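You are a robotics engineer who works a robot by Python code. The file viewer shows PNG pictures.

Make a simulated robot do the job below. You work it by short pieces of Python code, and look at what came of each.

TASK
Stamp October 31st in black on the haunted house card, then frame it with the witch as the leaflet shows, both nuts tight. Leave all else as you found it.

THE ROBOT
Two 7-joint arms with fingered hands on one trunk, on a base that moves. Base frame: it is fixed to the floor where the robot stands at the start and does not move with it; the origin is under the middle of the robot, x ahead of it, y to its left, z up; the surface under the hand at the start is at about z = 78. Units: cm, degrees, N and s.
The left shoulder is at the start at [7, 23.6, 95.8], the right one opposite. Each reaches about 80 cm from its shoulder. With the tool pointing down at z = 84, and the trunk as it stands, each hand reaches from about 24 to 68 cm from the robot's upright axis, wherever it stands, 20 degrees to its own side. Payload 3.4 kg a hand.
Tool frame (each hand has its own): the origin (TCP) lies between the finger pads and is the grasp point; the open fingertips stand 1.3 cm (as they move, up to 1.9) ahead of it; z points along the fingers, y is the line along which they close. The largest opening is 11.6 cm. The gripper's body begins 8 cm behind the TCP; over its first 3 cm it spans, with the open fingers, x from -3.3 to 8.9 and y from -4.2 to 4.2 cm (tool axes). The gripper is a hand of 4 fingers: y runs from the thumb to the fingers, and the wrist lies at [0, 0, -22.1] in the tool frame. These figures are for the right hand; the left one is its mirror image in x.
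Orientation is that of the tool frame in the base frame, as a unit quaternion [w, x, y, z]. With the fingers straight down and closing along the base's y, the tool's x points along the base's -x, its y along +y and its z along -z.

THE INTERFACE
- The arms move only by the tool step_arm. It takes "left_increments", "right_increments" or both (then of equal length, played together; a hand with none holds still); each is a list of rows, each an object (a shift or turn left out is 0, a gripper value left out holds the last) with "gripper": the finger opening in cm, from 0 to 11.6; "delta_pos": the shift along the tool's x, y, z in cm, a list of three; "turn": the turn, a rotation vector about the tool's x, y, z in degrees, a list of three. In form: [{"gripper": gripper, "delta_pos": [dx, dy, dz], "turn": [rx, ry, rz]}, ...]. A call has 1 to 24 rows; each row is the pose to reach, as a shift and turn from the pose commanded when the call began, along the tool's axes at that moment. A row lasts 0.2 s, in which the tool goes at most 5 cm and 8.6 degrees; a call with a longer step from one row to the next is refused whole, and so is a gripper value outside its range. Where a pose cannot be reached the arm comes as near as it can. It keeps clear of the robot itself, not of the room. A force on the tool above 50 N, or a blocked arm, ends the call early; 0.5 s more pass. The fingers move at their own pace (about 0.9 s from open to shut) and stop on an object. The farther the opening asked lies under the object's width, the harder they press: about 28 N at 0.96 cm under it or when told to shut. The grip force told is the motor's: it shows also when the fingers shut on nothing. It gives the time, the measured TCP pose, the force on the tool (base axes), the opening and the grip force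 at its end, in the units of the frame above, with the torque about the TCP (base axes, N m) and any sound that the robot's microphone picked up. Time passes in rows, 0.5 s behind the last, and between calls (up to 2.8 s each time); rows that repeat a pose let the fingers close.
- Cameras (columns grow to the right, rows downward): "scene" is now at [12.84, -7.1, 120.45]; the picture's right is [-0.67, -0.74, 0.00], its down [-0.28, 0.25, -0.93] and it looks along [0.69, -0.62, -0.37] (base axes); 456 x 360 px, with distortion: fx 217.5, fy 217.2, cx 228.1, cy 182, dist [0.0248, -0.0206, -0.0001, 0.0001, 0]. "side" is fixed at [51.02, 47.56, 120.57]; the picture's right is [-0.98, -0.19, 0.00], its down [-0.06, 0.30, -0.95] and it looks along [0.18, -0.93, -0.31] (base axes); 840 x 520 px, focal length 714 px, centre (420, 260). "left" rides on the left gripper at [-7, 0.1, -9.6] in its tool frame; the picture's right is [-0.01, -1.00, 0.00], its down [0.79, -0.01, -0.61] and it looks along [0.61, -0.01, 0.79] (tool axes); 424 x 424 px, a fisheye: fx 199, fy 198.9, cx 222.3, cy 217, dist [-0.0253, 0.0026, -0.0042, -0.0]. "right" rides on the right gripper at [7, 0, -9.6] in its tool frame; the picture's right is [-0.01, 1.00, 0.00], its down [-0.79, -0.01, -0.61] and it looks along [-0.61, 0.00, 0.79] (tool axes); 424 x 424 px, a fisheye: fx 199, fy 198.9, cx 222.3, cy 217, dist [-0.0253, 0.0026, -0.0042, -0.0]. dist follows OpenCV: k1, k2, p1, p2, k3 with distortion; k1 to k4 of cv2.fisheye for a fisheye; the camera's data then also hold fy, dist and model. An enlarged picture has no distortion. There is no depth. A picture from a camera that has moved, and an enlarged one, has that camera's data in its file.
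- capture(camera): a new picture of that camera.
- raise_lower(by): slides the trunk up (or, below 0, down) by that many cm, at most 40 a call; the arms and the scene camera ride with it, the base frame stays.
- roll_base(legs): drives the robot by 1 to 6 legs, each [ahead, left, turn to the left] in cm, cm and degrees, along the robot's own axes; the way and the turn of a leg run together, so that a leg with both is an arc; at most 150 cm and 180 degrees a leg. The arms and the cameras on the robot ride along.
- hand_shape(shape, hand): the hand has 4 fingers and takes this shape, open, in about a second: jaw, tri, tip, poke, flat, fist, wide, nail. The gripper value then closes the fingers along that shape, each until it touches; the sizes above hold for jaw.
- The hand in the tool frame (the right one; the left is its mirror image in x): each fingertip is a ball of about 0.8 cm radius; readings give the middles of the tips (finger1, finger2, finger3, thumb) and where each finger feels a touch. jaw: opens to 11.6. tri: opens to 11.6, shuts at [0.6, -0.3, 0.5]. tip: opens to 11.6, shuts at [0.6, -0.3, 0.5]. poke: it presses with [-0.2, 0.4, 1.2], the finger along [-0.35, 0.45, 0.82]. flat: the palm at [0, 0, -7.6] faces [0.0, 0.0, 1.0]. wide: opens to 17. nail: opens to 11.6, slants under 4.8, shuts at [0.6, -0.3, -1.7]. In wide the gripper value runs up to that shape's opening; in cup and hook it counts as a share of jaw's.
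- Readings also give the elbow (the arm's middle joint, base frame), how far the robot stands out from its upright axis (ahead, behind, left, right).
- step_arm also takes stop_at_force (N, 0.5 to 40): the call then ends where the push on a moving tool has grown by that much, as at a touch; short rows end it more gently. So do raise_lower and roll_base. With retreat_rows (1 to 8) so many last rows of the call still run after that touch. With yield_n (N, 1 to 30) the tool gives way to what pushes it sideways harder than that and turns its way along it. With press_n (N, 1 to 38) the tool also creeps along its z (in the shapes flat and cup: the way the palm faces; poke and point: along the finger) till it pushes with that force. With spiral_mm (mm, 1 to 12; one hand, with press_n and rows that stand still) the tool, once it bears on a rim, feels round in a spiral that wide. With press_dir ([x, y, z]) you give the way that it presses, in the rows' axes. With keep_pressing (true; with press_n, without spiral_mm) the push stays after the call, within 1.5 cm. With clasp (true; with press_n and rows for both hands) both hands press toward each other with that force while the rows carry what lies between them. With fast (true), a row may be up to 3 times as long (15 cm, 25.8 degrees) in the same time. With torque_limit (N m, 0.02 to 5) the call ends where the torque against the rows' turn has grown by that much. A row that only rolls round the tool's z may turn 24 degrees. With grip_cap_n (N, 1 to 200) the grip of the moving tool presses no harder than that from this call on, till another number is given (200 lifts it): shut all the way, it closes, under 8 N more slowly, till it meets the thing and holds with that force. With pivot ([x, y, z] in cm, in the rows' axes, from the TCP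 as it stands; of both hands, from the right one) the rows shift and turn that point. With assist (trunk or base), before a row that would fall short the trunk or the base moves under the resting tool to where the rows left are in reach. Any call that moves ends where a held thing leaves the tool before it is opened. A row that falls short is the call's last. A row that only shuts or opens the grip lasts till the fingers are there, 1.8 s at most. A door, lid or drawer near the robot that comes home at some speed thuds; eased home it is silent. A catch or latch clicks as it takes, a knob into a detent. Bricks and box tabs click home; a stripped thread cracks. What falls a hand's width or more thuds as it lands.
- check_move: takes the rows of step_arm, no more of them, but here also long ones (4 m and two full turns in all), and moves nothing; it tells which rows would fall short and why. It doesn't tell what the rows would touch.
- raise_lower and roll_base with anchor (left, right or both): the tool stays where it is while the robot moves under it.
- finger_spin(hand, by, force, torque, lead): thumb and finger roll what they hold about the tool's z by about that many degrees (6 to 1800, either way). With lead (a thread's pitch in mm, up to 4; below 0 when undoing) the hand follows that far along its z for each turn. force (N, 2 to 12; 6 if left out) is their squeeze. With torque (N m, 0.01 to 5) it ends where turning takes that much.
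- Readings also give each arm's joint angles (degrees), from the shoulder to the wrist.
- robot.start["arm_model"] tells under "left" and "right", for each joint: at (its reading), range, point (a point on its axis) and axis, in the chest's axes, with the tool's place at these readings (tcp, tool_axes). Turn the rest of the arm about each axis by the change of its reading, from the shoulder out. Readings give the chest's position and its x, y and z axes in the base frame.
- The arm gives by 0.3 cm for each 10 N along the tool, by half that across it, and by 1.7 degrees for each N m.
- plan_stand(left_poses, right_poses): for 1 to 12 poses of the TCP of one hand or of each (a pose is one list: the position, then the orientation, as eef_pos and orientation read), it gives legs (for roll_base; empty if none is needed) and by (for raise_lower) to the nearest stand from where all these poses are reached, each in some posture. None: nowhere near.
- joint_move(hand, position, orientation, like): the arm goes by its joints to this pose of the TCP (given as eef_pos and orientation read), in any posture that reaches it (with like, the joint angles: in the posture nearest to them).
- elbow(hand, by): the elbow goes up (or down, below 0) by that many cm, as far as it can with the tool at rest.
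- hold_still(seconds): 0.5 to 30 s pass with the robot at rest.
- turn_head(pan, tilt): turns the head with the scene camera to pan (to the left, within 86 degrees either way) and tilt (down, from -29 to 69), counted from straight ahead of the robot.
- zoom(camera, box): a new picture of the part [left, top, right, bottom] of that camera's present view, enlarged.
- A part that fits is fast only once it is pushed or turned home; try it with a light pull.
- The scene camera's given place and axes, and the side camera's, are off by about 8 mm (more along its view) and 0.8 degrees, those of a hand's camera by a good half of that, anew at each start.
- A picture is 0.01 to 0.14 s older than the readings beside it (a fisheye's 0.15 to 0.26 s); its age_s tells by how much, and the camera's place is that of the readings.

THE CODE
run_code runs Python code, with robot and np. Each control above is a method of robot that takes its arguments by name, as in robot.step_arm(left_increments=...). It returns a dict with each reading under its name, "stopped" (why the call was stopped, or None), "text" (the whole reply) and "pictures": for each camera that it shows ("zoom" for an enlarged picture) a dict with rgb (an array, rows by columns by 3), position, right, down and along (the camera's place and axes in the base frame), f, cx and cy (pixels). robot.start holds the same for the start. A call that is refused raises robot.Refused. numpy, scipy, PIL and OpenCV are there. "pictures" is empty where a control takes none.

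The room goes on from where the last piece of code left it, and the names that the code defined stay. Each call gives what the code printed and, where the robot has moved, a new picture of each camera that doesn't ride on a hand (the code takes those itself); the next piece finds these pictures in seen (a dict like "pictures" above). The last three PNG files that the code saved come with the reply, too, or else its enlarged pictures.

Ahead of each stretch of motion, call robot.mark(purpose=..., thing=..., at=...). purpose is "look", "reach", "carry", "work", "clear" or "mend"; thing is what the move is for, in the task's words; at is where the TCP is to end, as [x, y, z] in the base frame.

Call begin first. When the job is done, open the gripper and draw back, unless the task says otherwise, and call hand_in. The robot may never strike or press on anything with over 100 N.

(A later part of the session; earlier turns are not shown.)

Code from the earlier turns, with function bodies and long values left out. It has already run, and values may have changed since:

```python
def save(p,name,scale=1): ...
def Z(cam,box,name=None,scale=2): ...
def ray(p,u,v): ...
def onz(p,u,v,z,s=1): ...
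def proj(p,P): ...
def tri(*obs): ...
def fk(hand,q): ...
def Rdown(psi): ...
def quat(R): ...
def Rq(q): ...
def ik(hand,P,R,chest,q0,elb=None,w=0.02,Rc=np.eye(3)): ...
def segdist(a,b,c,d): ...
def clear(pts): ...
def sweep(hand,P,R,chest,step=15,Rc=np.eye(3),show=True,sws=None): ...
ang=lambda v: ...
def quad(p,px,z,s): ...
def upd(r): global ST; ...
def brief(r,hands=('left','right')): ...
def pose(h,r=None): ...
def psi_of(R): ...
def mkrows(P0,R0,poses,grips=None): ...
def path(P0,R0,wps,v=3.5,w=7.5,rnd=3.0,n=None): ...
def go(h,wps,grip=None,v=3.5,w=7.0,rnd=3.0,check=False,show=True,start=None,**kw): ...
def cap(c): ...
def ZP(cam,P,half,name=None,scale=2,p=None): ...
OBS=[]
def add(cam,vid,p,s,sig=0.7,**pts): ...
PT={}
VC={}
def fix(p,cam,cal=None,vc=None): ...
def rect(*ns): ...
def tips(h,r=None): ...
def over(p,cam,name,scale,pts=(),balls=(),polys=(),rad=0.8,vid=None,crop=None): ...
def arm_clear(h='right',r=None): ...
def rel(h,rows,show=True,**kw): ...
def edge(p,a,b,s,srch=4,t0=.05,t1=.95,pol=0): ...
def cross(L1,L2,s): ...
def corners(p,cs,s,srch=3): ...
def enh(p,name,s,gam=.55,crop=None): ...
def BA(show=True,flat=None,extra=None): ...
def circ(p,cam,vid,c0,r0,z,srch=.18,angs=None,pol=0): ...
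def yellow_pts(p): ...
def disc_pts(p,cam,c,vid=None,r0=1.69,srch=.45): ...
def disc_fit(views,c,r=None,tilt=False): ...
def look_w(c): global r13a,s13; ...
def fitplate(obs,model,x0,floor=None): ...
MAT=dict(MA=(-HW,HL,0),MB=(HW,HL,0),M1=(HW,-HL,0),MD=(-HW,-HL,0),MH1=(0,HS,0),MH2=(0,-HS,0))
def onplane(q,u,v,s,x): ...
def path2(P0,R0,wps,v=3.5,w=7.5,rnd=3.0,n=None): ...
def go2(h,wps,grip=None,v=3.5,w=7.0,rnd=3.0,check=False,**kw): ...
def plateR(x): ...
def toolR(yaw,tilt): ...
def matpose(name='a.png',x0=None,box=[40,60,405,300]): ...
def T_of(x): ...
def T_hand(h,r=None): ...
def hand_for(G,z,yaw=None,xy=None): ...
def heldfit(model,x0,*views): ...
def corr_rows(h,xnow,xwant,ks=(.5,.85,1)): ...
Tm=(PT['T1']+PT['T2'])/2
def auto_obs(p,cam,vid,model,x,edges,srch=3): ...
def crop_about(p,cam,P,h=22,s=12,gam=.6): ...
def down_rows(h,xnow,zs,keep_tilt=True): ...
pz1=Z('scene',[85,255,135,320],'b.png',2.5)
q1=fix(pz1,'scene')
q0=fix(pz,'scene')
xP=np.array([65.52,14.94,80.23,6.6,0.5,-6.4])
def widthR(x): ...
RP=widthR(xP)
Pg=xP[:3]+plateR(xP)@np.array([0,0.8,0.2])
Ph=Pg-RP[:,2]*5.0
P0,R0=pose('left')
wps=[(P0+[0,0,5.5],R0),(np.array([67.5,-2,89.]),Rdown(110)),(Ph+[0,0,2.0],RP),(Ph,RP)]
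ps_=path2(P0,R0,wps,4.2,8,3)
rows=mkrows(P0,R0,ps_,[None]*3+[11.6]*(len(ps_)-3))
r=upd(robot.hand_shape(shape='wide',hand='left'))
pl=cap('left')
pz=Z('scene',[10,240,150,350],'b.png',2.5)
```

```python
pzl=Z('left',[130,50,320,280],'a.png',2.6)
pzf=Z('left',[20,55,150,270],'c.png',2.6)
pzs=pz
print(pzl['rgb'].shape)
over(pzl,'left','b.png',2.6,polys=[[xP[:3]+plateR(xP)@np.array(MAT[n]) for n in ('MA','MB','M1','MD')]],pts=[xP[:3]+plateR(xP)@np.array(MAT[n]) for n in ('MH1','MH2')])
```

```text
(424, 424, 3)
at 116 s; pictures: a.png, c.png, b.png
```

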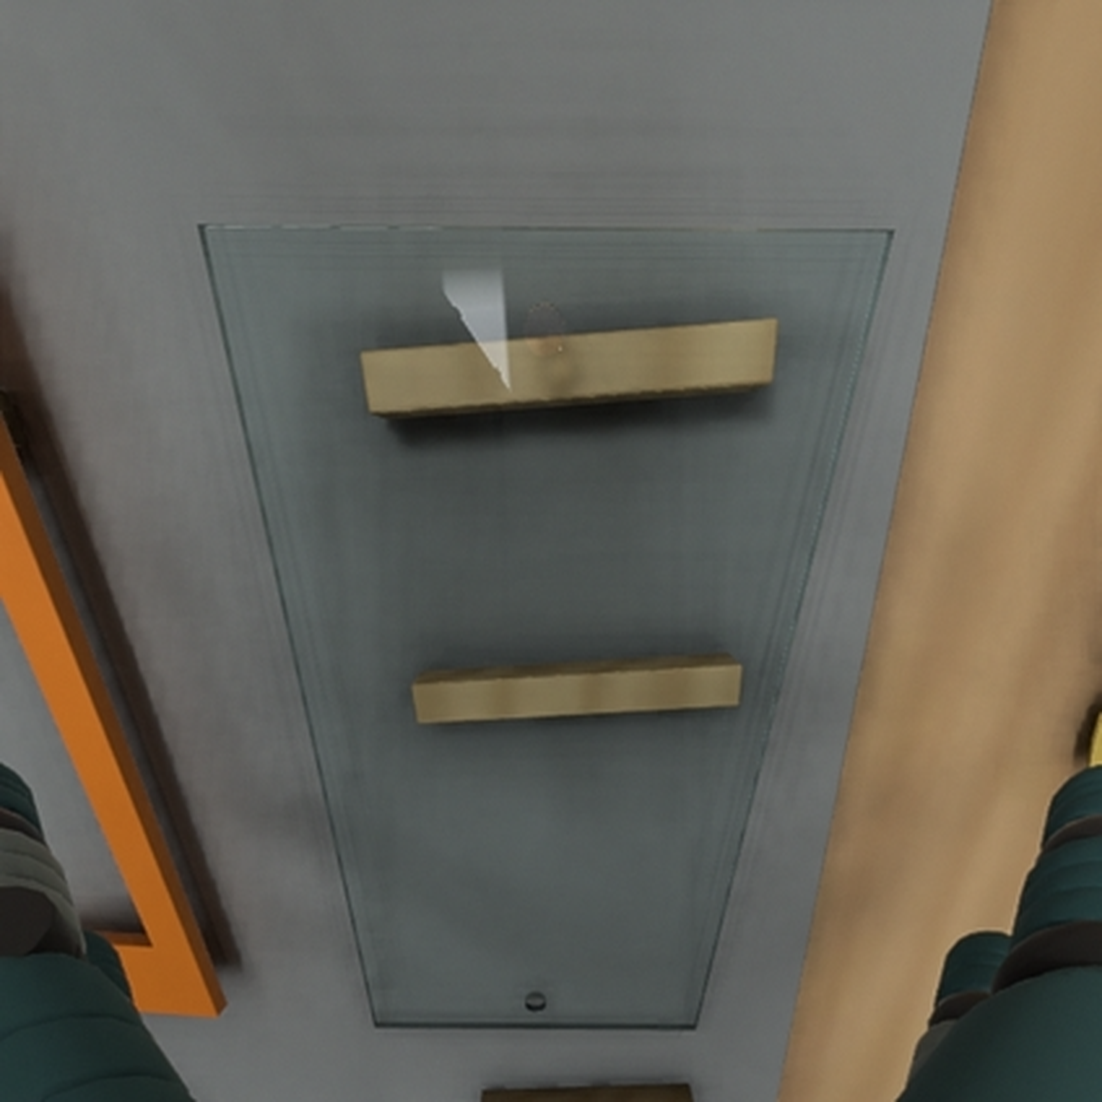

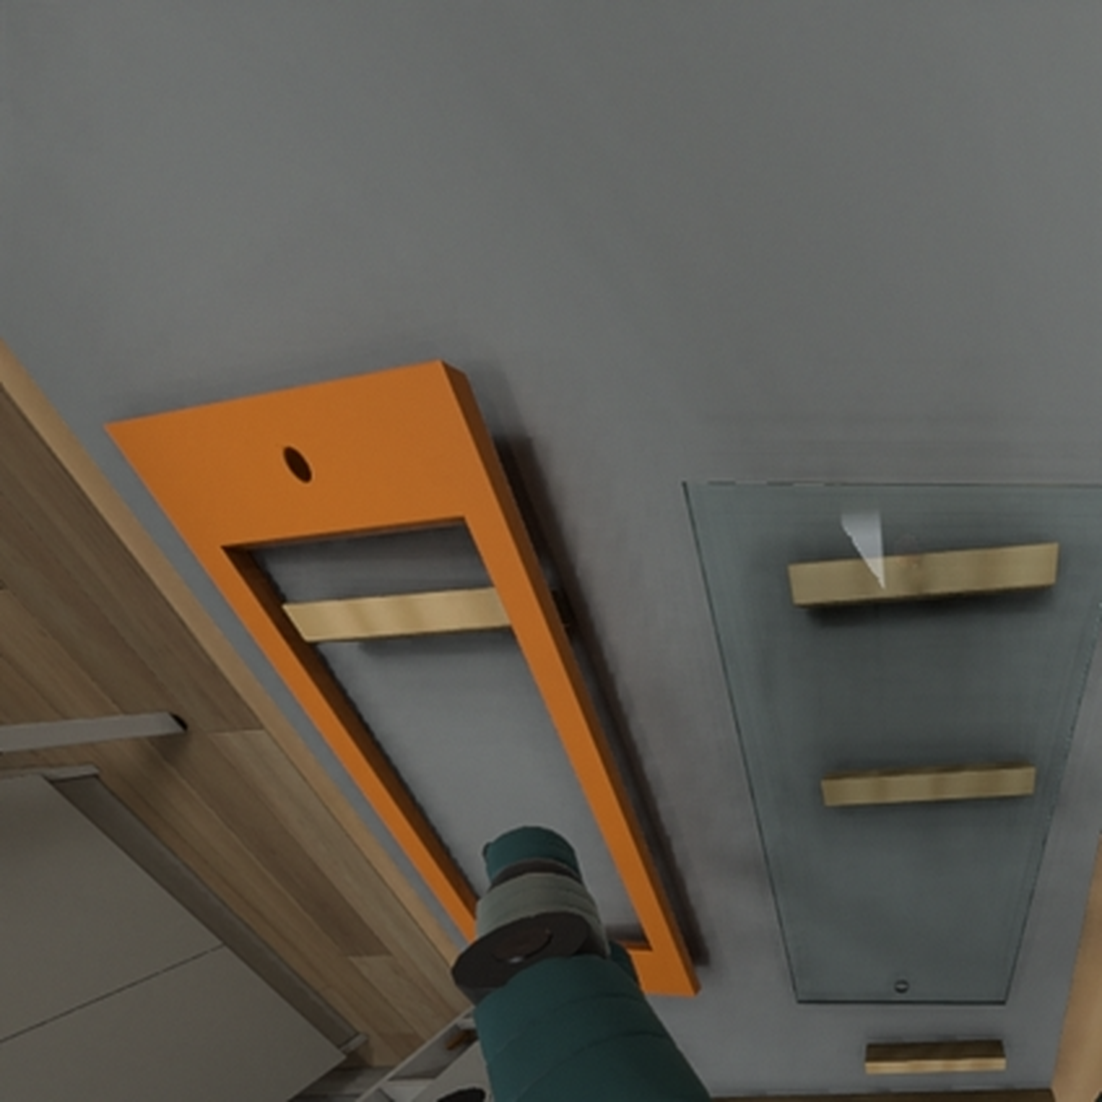

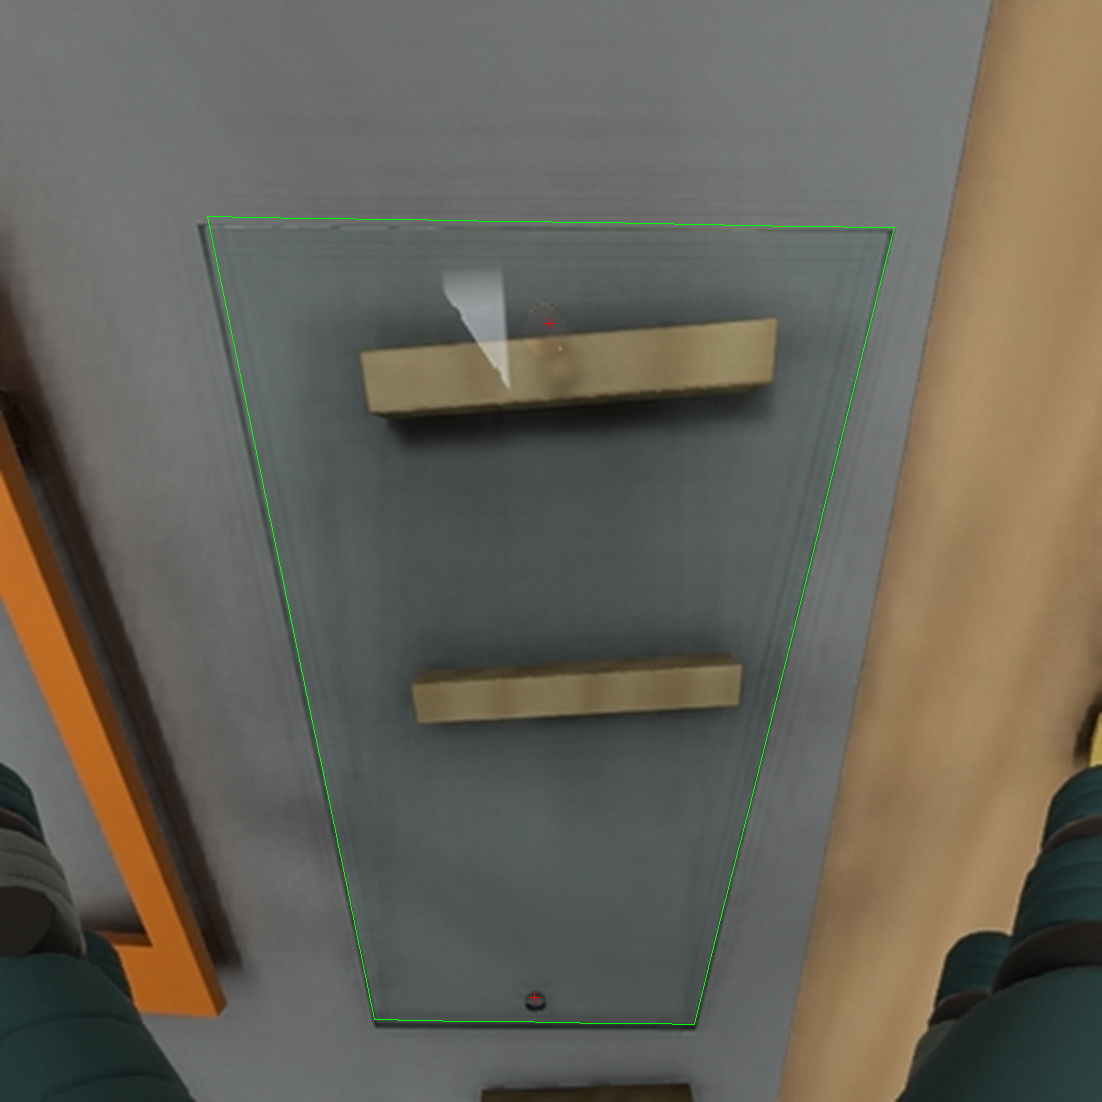

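```python
add('left','L9',pzl,2.6,G3=(199,224),G4=(894,230),G1=(696,1027),G2=(375,1026),F1=(220,1015))
add('left','L9',pzf,2.6,F4=(441,360),F3=(105,424),FH2=(298,464),F1=(696,993))
add('scene','S9',pz1,2.5,G1=(588,178),G2=(629,767))
add('scene','S9',pzs,2.5,G3=(145,801),sig=1.2)
BA(show=['G','F','T'])
ql=fix(pzl,'left',vc=VC.get('L9')); qs=fix(pz1,'scene',vc=VC.get('S9'))
obs=[(ql,n,u,v,2.6) for n,(u,v) in dict(MA=(199,224),MB=(894,230),M1=(696,1027),MD=(375,1026),MH1=(543,322),MH2=(535,1001)).items()]
print(fitplate(obs,MAT,xP))
ql0=fix(pzl,'left'); print('no view corr',fitplate([(ql0,*o[1:]) for o in obs],MAT,xP), VC.get('L9'))
obs+=[(qs,n,u,v,2.5) for n,(u,v) in dict(M1=(588,178),MD=(629,767),MH2=(538,480)).items()]
print(fitplate(obs,MAT,xP))
```

```text
rms 0.58 side [ 0.13 -0.   -0.75 -0.31  0.35 -0.05] scene [ 0.24  0.51 -1.17  0.23 -0.19 -0.24] right [-0.17 -0.15  0.33 -0.29 -0.16  0.24] left [ 0.17 -0.26 -0.33  0.04 -0.26  0.12]
  off S H4 [-3.81 -1.45]
F1 [54.65  7.86 80.92] +- [0.05 0.06 0.1 ]
F2 [43.35  8.44 79.39] +- [0.07 0.06 0.11]
F3 [44.14 29.01 79.23] +- [0.14 0.09 0.16]
F4 [55.7  28.3  80.96] +- [0.04 0.04 0.07]
FH1 [49.06  9.5  80.2 ] +- [0.06 0.06 0.1 ]
FH2 [49.96 27.31 80.21] +- [0.04 0.04 0.08]
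G1 [70.05  4.08 78.99] +- [0.06 0.06 0.11]
G2 [58.73  5.29 79.1 ] +- [0.05 0.05 0.1 ]
G3 [60.88 25.46 81.53] +- [0.04 0.04 0.08]
G4 [72.24 24.23 81.54] +- [0.05 0.06 0.13]
T1 [ 72.59 -15.34  81.72] +- [0.05 0.05 0.07]
T2 [ 71.38 -33.13  81.72] +- [0.04 0.04 0.06]
(array([65.49, 14.81, 80.31,  6.68,  0.5 , -6.14]), 0.72)
no view corr (array([65.47, 14.85, 80.37,  6.71,  0.61, -6.06]), 0.72) [ 0.   -0.01  0.07 -0.03  0.05  0.13]
(array([65.49, 14.78, 80.29,  7.1 ,  0.58, -6.09]), 0.86)
at 116 s; pictures: none, as the robot has not moved
```

```python
xP=np.array([65.48,14.82,80.3,6.8,0.55,-6.1]); RP=widthR(xP)
Pg=xP[:3]+plateR(xP)@np.array([0,0.9,0.2])
P0,R0=pose('left')
ps_=path2(P0,R0,[(Pg-RP[:,2]*0.6,RP)],1.6,7,1)
rows=mkrows(P0,R0,ps_,[15,13.5]+[12.6]*(len(ps_)-2))
r=rel('left',rows)
tp=tips('left'); print(tp.round(2)); print(((tp-xP[:3])@plateR(xP)).round(2))
```

```text
t 117.7 stopped: None
left [65.6  15.6  81.05] psi 83.63 z [-0.002, 0.113, -0.994] F [0.6, 0.0, -0.2] T [0.0, 0.01, 0.0] w 12.23 grip 0.1 
   q [75.8, 76.0, -125.7, 118.6, -127.1, 56.0, 52.6] elbow [51.09, 30.1, 123.4]
["left joints allow a turn about the tool's z of: [230.0, -120.0]"]
   tips [[-1.96, 6.92, 0.2], [1.87, 6.72, 0.46], [1.93, -6.89, 0.31], [-1.9, -6.91, 0.31]] {}
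[[58.94 18.33 81.17]
 [58.71 14.55 80.48]
 [72.23 12.97 80.42]
 [72.68 16.74 80.85]]
[[-6.88  2.87  0.47]
 [-6.7  -0.97  0.23]
 [ 6.91 -1.1   0.32]
 [ 6.95  2.73  0.3 ]]
at 118 s; pictures: scene, side
```

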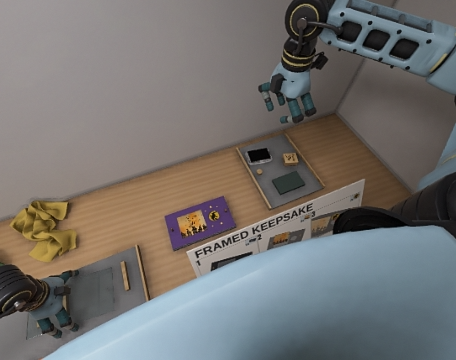

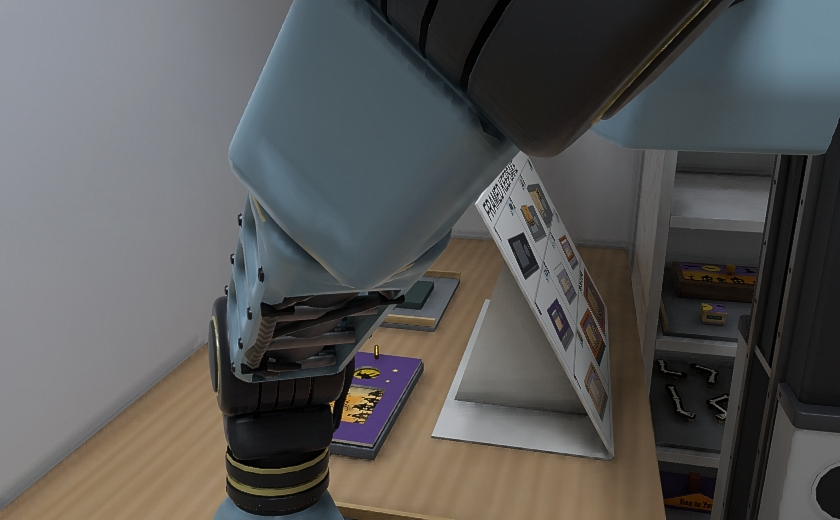

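```python
pl=cap('left'); 
over(pl,'left','b.png',2.6,polys=[[xP[:3]+plateR(xP)@np.array(MAT[n]) for n in ('MA','MB','M1','MD')]],balls=list(tips('left')))
r=rel('left',[{'delta_pos':[0,0,.3]},{'delta_pos':[0,0,.45]},{'delta_pos':[0,0,.45],'gripper':9.5},{'delta_pos':[0,0,.45]}],grip_cap_n=8)
tp=tips('left'); print(((tp-xP[:3])@plateR(xP)).round(2))
pl=cap('left'); over(pl,'left','a.png',2.6,polys=[[xP[:3]+plateR(xP)@np.array(MAT[n]) for n in ('MA','MB','M1','MD')]],balls=list(tips('left')))
```

```text
t 119.6 stopped: None
left [65.46 15.49 80.62] psi 83.63 z [-0.002, 0.119, -0.993] F [0.9, 0.1, 1.7] T [0.02, 0.01, -0.02] w 10.94 grip 7.9 
   q [75.4, 75.4, -125.8, 117.9, -127.3, 55.5, 52.8] elbow [51.0, 30.13, 123.52]
["left joints allow a turn about the tool's z of: [230.0, -120.0]"]
   tips [[-1.91, 6.39, 0.5], [1.89, 6.29, 0.31], [1.93, -6.31, 0.42], [-1.89, -6.27, 0.49]] {'left_touch': [[-1.87, 5.73, 0.32], [1.96, 5.71, 0.3], [1.96, -5.68, 0.37], [-1.81, -5.78, 0.27]]}
[[-6.48  2.64 -0.23]
 [-6.4  -1.16 -0.04]
 [ 6.2  -1.27 -0.21]
 [ 6.18  2.55 -0.28]]
at 120 s; pictures: scene, side, b.png, a.png
```

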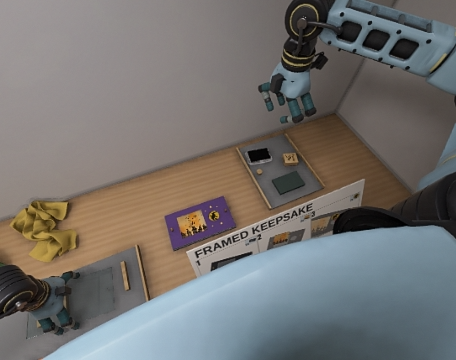

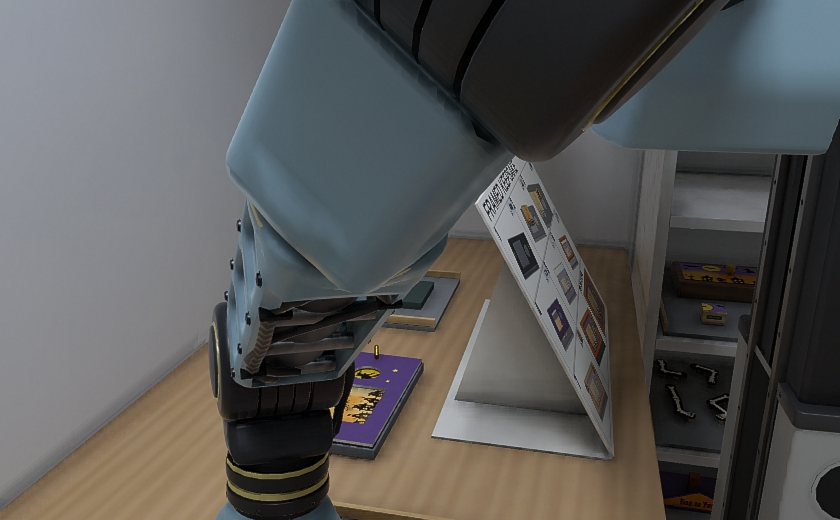

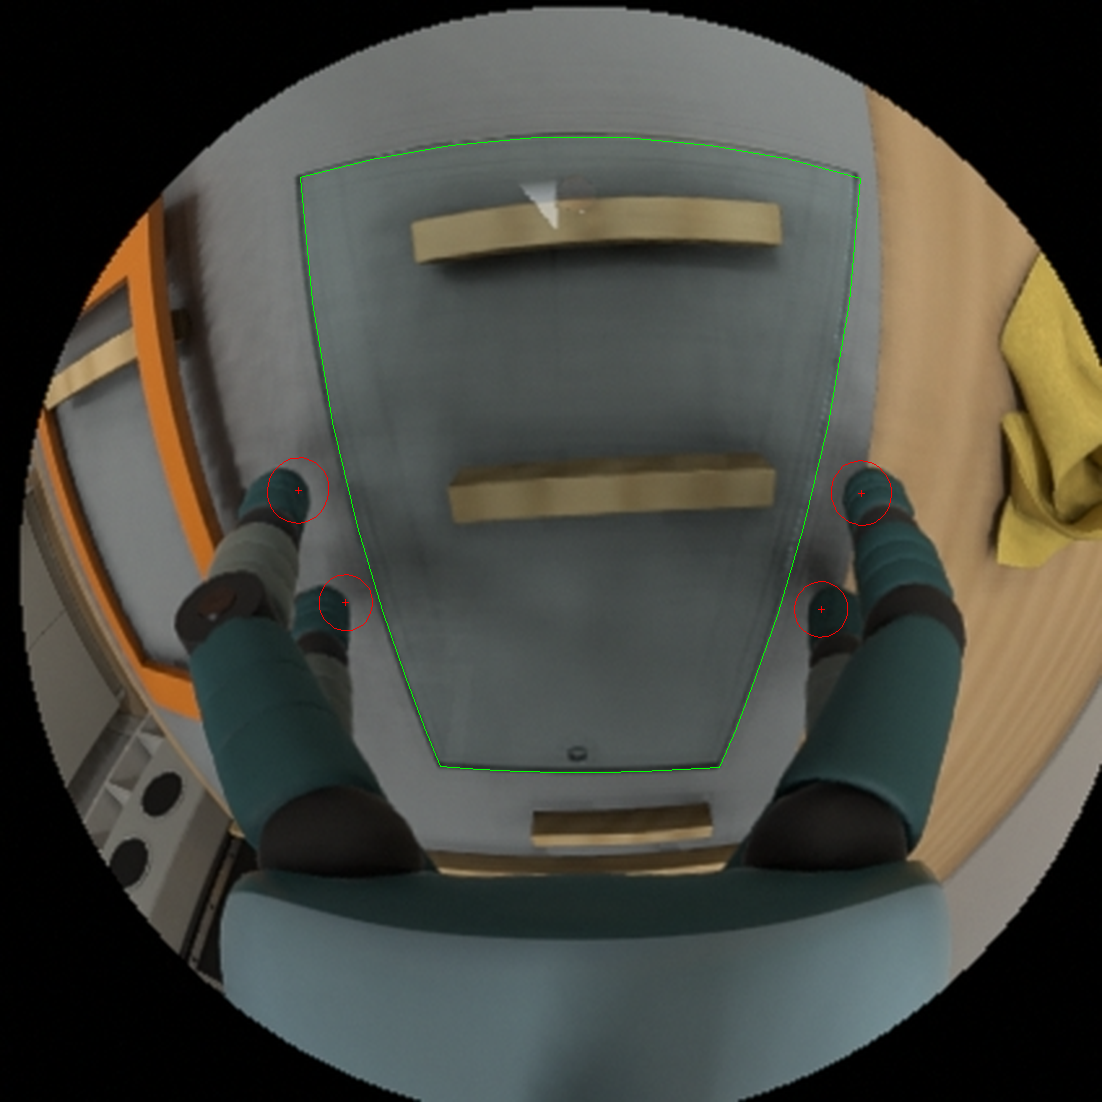

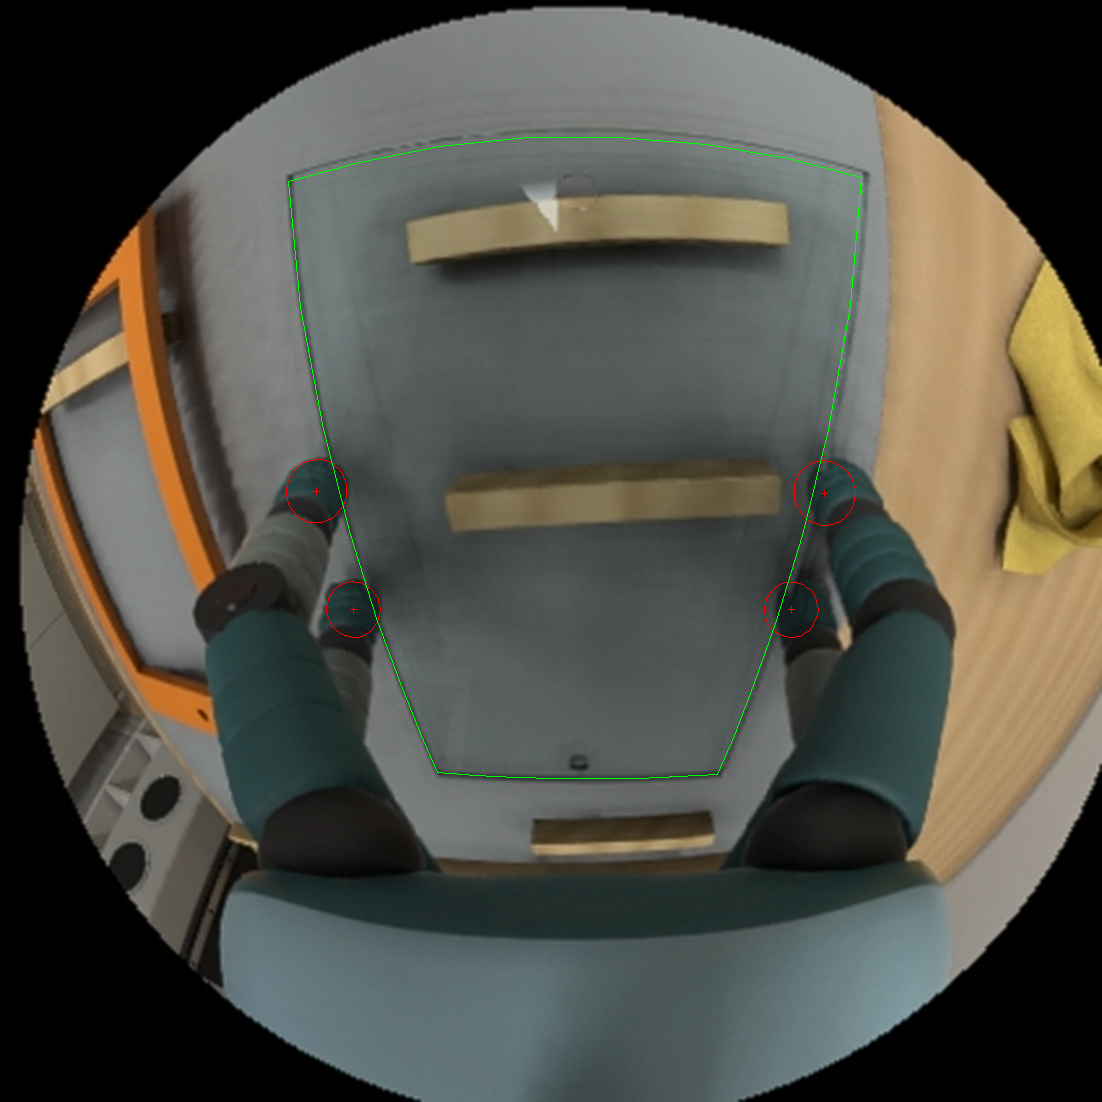

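```python
ql=fix(pl,'left')
obs=[(ql,n,u,v,2.6) for n,(u,v) in dict(MA=(287,175),MB=(868,171),M1=(721,778),MD=(438,777),MH1=(577,191),MH2=(579,763)).items()]
xg,e=fitplate(obs,MAT,xP); print(xg,e)
GP=np.linalg.inv(T_hand('left'))@T_of(xg); print(GP.round(3))
Pt,Rt=hand_for(GP,82.9)
robot.mark(purpose='carry',thing='clear pane',at=[float(v) for v in hand_for(GP,80.3)[0]])
P0,R0=pose('left')
wps=[(P0+[0,0,5],R0),(np.array([71.2,-12,86.5]),Rt),(Pt+[0,0,2.5],Rt),(Pt,Rt)]
ps_=path2(P0,R0,wps,3.0,6,2.5); 
ps_=[(P0+[0,0,.6],R0)]+ps_
print(len(ps_))
r=rel('left',mkrows(P0,R0,ps_))
pzl=Z('left',[95,45,350,320],'a.png',2.6)
pzd=ZP('side',[72,-24,81.5],100,'b.png',1.5); pzs=ZP('scene',[72,-24,81.5],40,'c.png',2.5)
```

```text
[65.57 14.93 80.5   6.63  0.62 -6.01] 0.41
[[-0.01 -1.   -0.    0.55]
 [-1.    0.01  0.   -0.18]
 [-0.    0.   -1.    0.05]
 [ 0.    0.    0.    1.  ]]
19
t 124.6 stopped: None
left [ 71.88 -23.61  83.  ] psi 85.54 z [-0.001, 0.004, -1.0] F [-0.1, 0.8, -0.4] T [0.01, 0.03, 0.0] w 11.0 grip 7.6 
   q [67.8, 6.8, -106.4, 86.3, -112.3, 70.9, 82.8] elbow [67.14, 4.53, 116.4]
["left joints allow a turn about the tool's z of: [250.0, -120.0]"]
   tips [[-1.91, 6.39, 0.5], [1.91, 6.25, 0.46], [1.95, -6.29, 0.48], [-1.97, -6.22, 0.5]] {'left_touch': [[-1.9, 5.74, 0.47], [1.81, 5.75, 0.52], [1.88, -5.65, 0.37], [-1.92, -5.68, 0.43]]}
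at 125 s; pictures: scene, side, a.png, b.png, c.png
```

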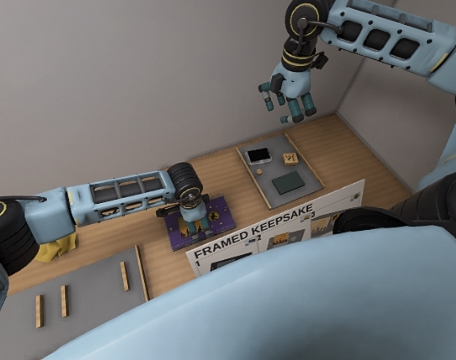

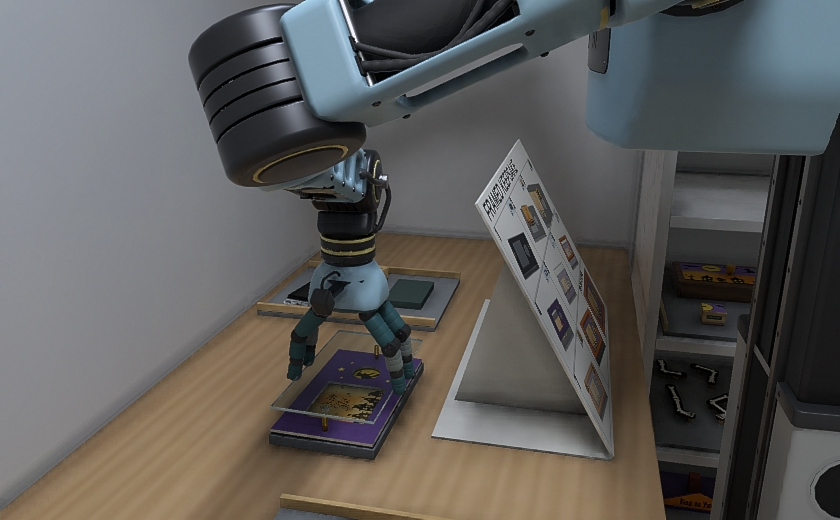

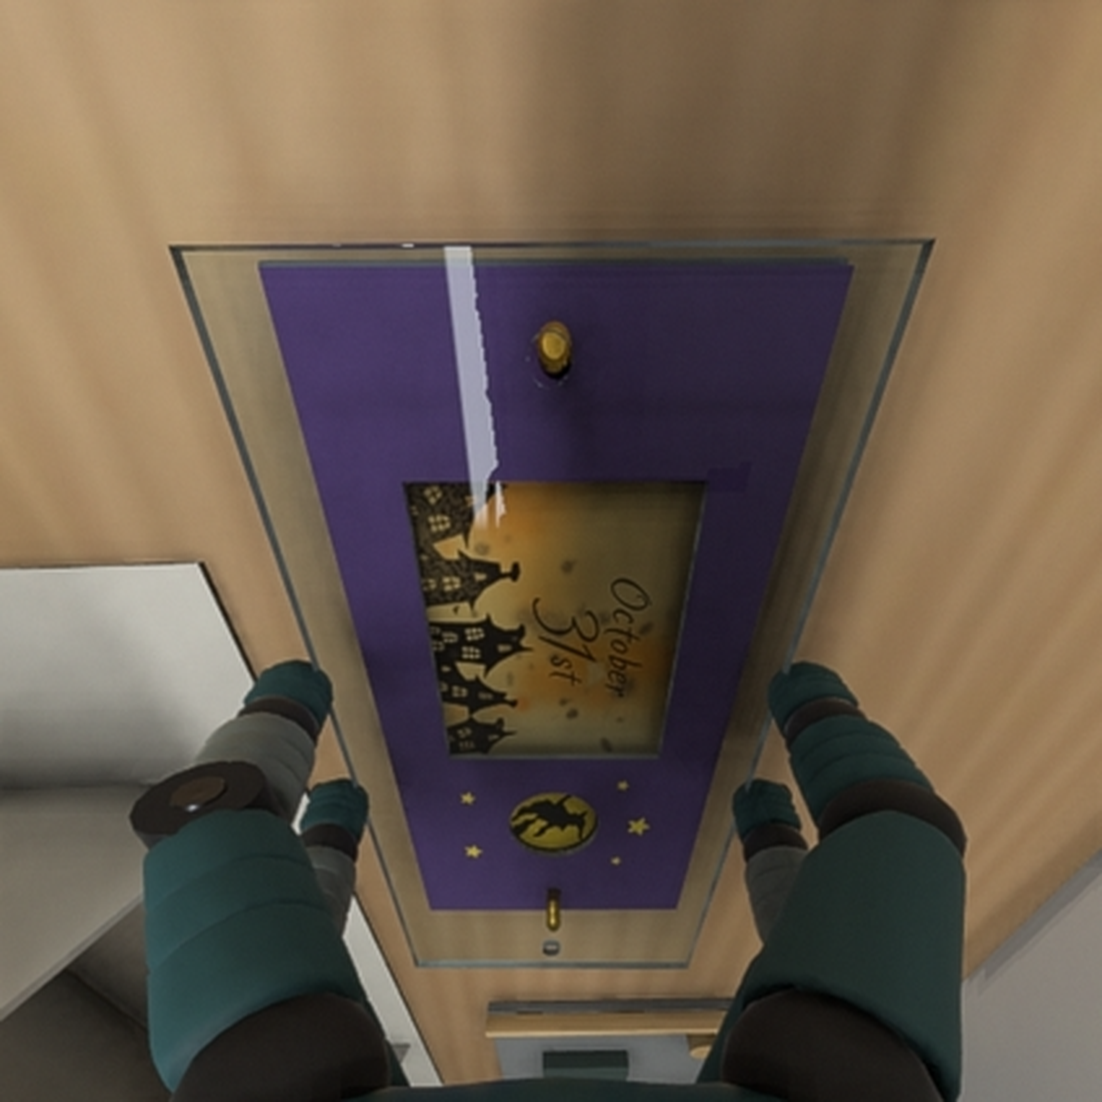

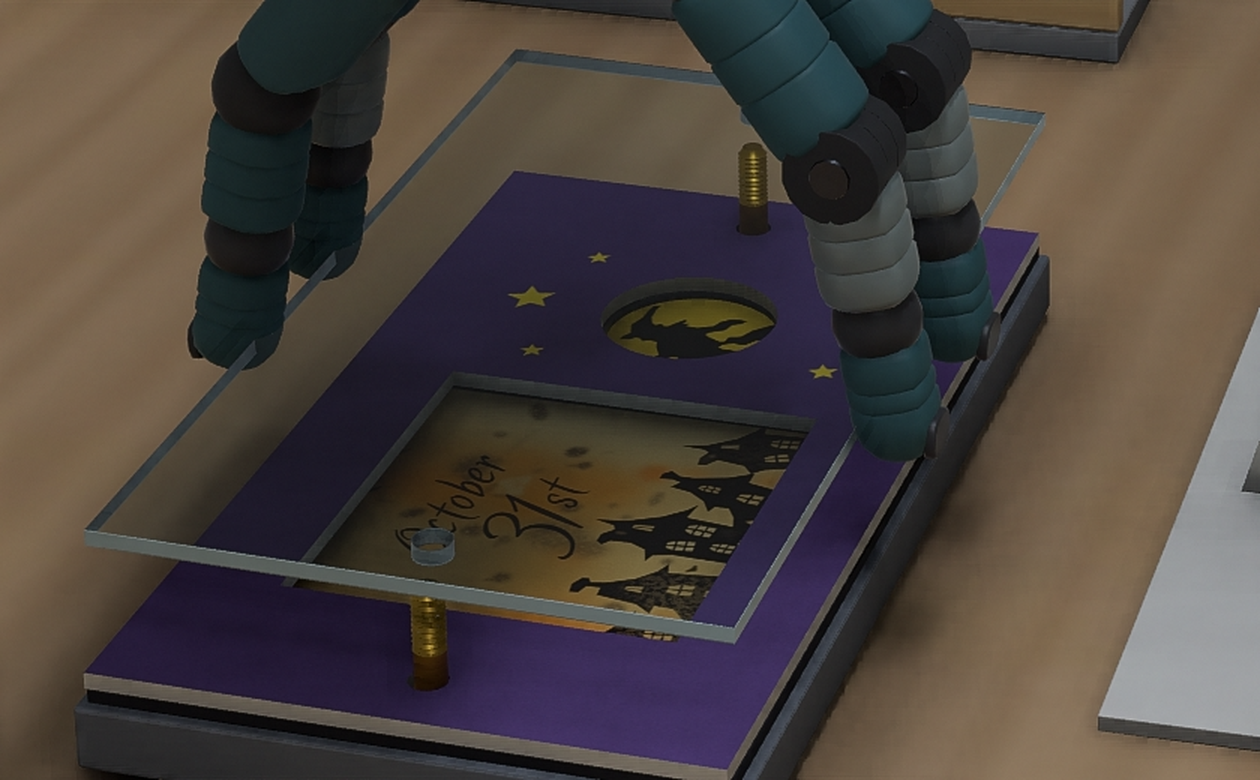

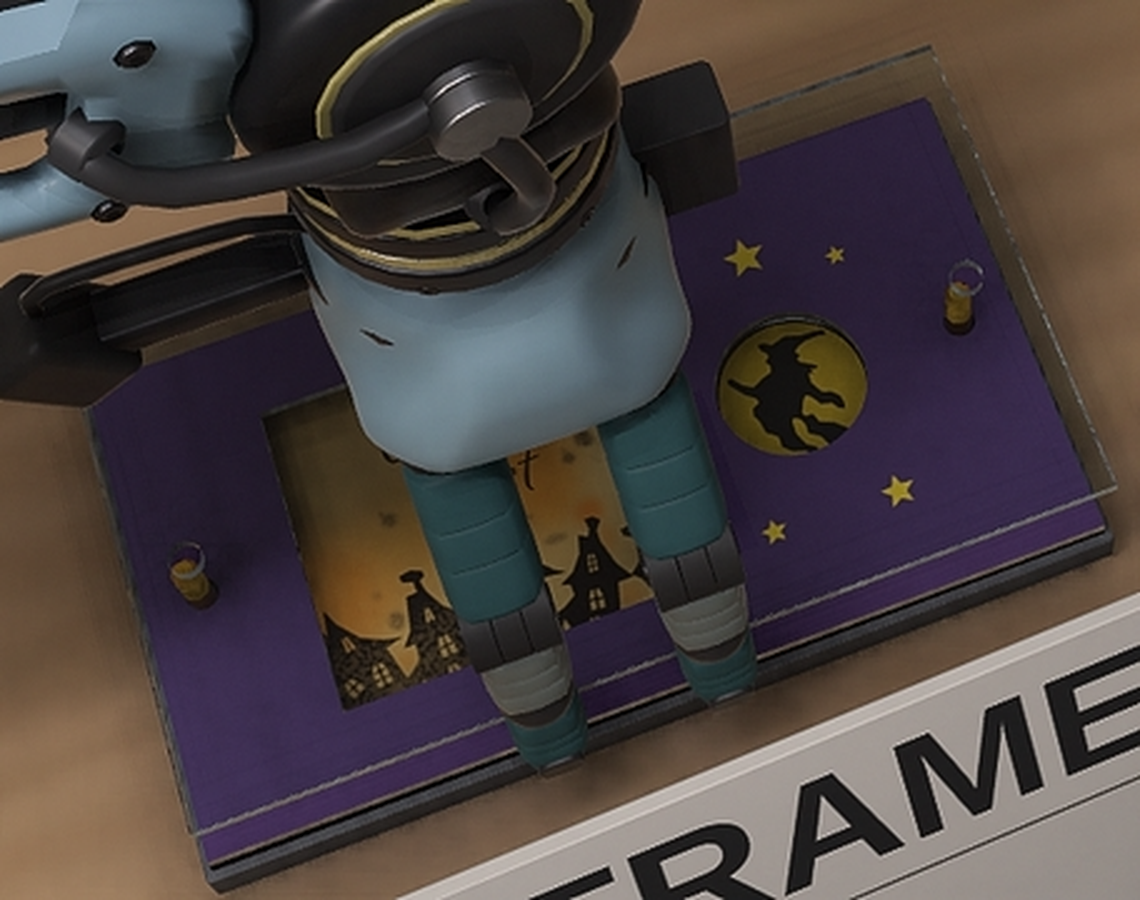

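```python
x0=np.array([72,-24.24,82.8,0,0,-3.94])
V_side=(pzd,'side',None,1.5,dict(MB=(85,530),MA=(737,628),M1=(517,50),MD=(1046,113),MH1=(433,539)))
V_sc=(pzs,'scene',None,2.5,dict(M1=(931,45),MD=(1116,489),MA=(193,833),MH1=(187,556),MH2=(966,276)))
V_l=(pzl,'left',None,2.6,dict(MA=(169,246),MB=(935,238),M1=(690,968),MD=(415,967),MH2=(551,950)))
xa=heldfit(MAT,x0,V_side,V_sc); xl=heldfit(MAT,x0,V_l); heldfit(MAT,x0,V_side)
print('mat:')
M_side=(pzd,'side',None,1.5,dict(MB=(84,673),MA=(728,770),M1=(514,171),MD=(1039,233),MH1=(430,682),MH2=(753,228)))
M_sc=(pzs,'scene',None,2.5,dict(M1=(925,97),MD=(1103,527),MA=(210,866),MH1=(200,593),MH2=(960,319)))
M_l=(pzl,'left',None,2.6,dict(MA=(259,266),MB=(853,265),M1=(676,909),MD=(430,909),MH2=(553,892)))
xm=heldfit(MAT,x0,M_side,M_sc); xml=heldfit(MAT,x0,M_l); heldfit(MAT,x0,M_side)
print(xa-xm, xl-xml)
print(PT['T1'],PT['T2'],Tm)
for p,c,s in ((pzd,'side',1.5),(pzs,'scene',2.5),(pzl,'left',2.6)): print(c,(proj(fix(p,c),[PT['T1'],PT['T2']])+.5)*s-.5)
```

```text
[ 71.89 -24.42  82.49  -0.25  -0.59  -4.08] rms 0.65 | hole1-stud [-0.06 -0.2   0.73] hole2-stud [-0.12 -0.17  0.81]
[ 72.04 -24.39  82.67  -0.2   -0.42  -3.91] rms 0.27 | hole1-stud [ 0.05 -0.17  0.92] hole2-stud [ 0.05 -0.15  0.98]
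[ 71.8  -24.12  82.65  -0.12  -0.58  -3.99] rms 0.31 | hole1-stud [-0.18  0.1   0.91] hole2-stud [-0.2   0.12  0.95]
mat:
[ 72.   -24.22  79.86  -0.09  -0.1   -4.1 ] rms 0.67 | hole1-stud [ 0.04 -0.   -1.87] hole2-stud [-0.02  0.03 -1.84]
[ 72.15 -24.14  80.01  -0.1    0.06  -4.13] rms 0.08 | hole1-stud [ 0.2   0.08 -1.73] hole2-stud [ 0.13  0.11 -1.69]
[ 71.94 -24.03  79.97  -0.    -0.06  -4.08] rms 0.35 | hole1-stud [-0.02  0.19 -1.75] hole2-stud [-0.07  0.22 -1.75]
[-0.1  -0.2   2.62 -0.16 -0.49  0.02] [-0.11 -0.25  2.66 -0.09 -0.49  0.21]
[ 72.59 -15.34  81.72] [ 71.38 -33.13  81.72] [ 72.   -24.24  81.72]
side [[427.67 583.38]
 [751.2  145.71]]
scene [[184.49 570.32]
 [958.24 290.48]]
left [[545.67 351.36]
 [550.2  926.8 ]]
at 125 s; pictures: none, as the robot has not moved
```

```python
xnow=np.array([71.895,-24.455,82.5,-0.13,-0.49,-3.87]); xw=np.array([72.0,-24.24,82.2,0,0,-3.94])
r=rel('left',corr_rows('left',xnow,xw))
pzl=Z('left',[95,45,350,320],'a.png',2.6)
pzd=ZP('side',[72,-24,81.5],100,'b.png',1.5); pzs=ZP('scene',[72,-24,81.5],40,'c.png',2.5)
```

```text
shift [-0.22 -0.09  0.3 ] turn [-0.49 -0.13  0.07]
t 125.4 stopped: None
left [ 71.88 -23.35  82.89] psi 85.71 z [-0.008, 0.009, -1.0] F [0.3, -1.1, -0.1] T [0.04, 0.01, 0.02] w 11.0 grip 8.1 
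   q [67.6, 6.7, -106.4, 85.6, -111.8, 71.0, 82.0] elbow [67.14, 4.53, 116.4]
["left joints allow a turn about the tool's z of: [250.0, -120.0]"]
   tips [[-1.91, 6.39, 0.5], [1.91, 6.25, 0.46], [1.95, -6.29, 0.48], [-1.97, -6.22, 0.5]] {'left_touch': [[-1.94, 5.72, 0.48], [1.92, 5.7, 0.5], [1.9, -5.65, 0.43], [-1.98, -5.74, 0.38]]}
at 125 s; pictures: scene, side, a.png, b.png, c.png
```

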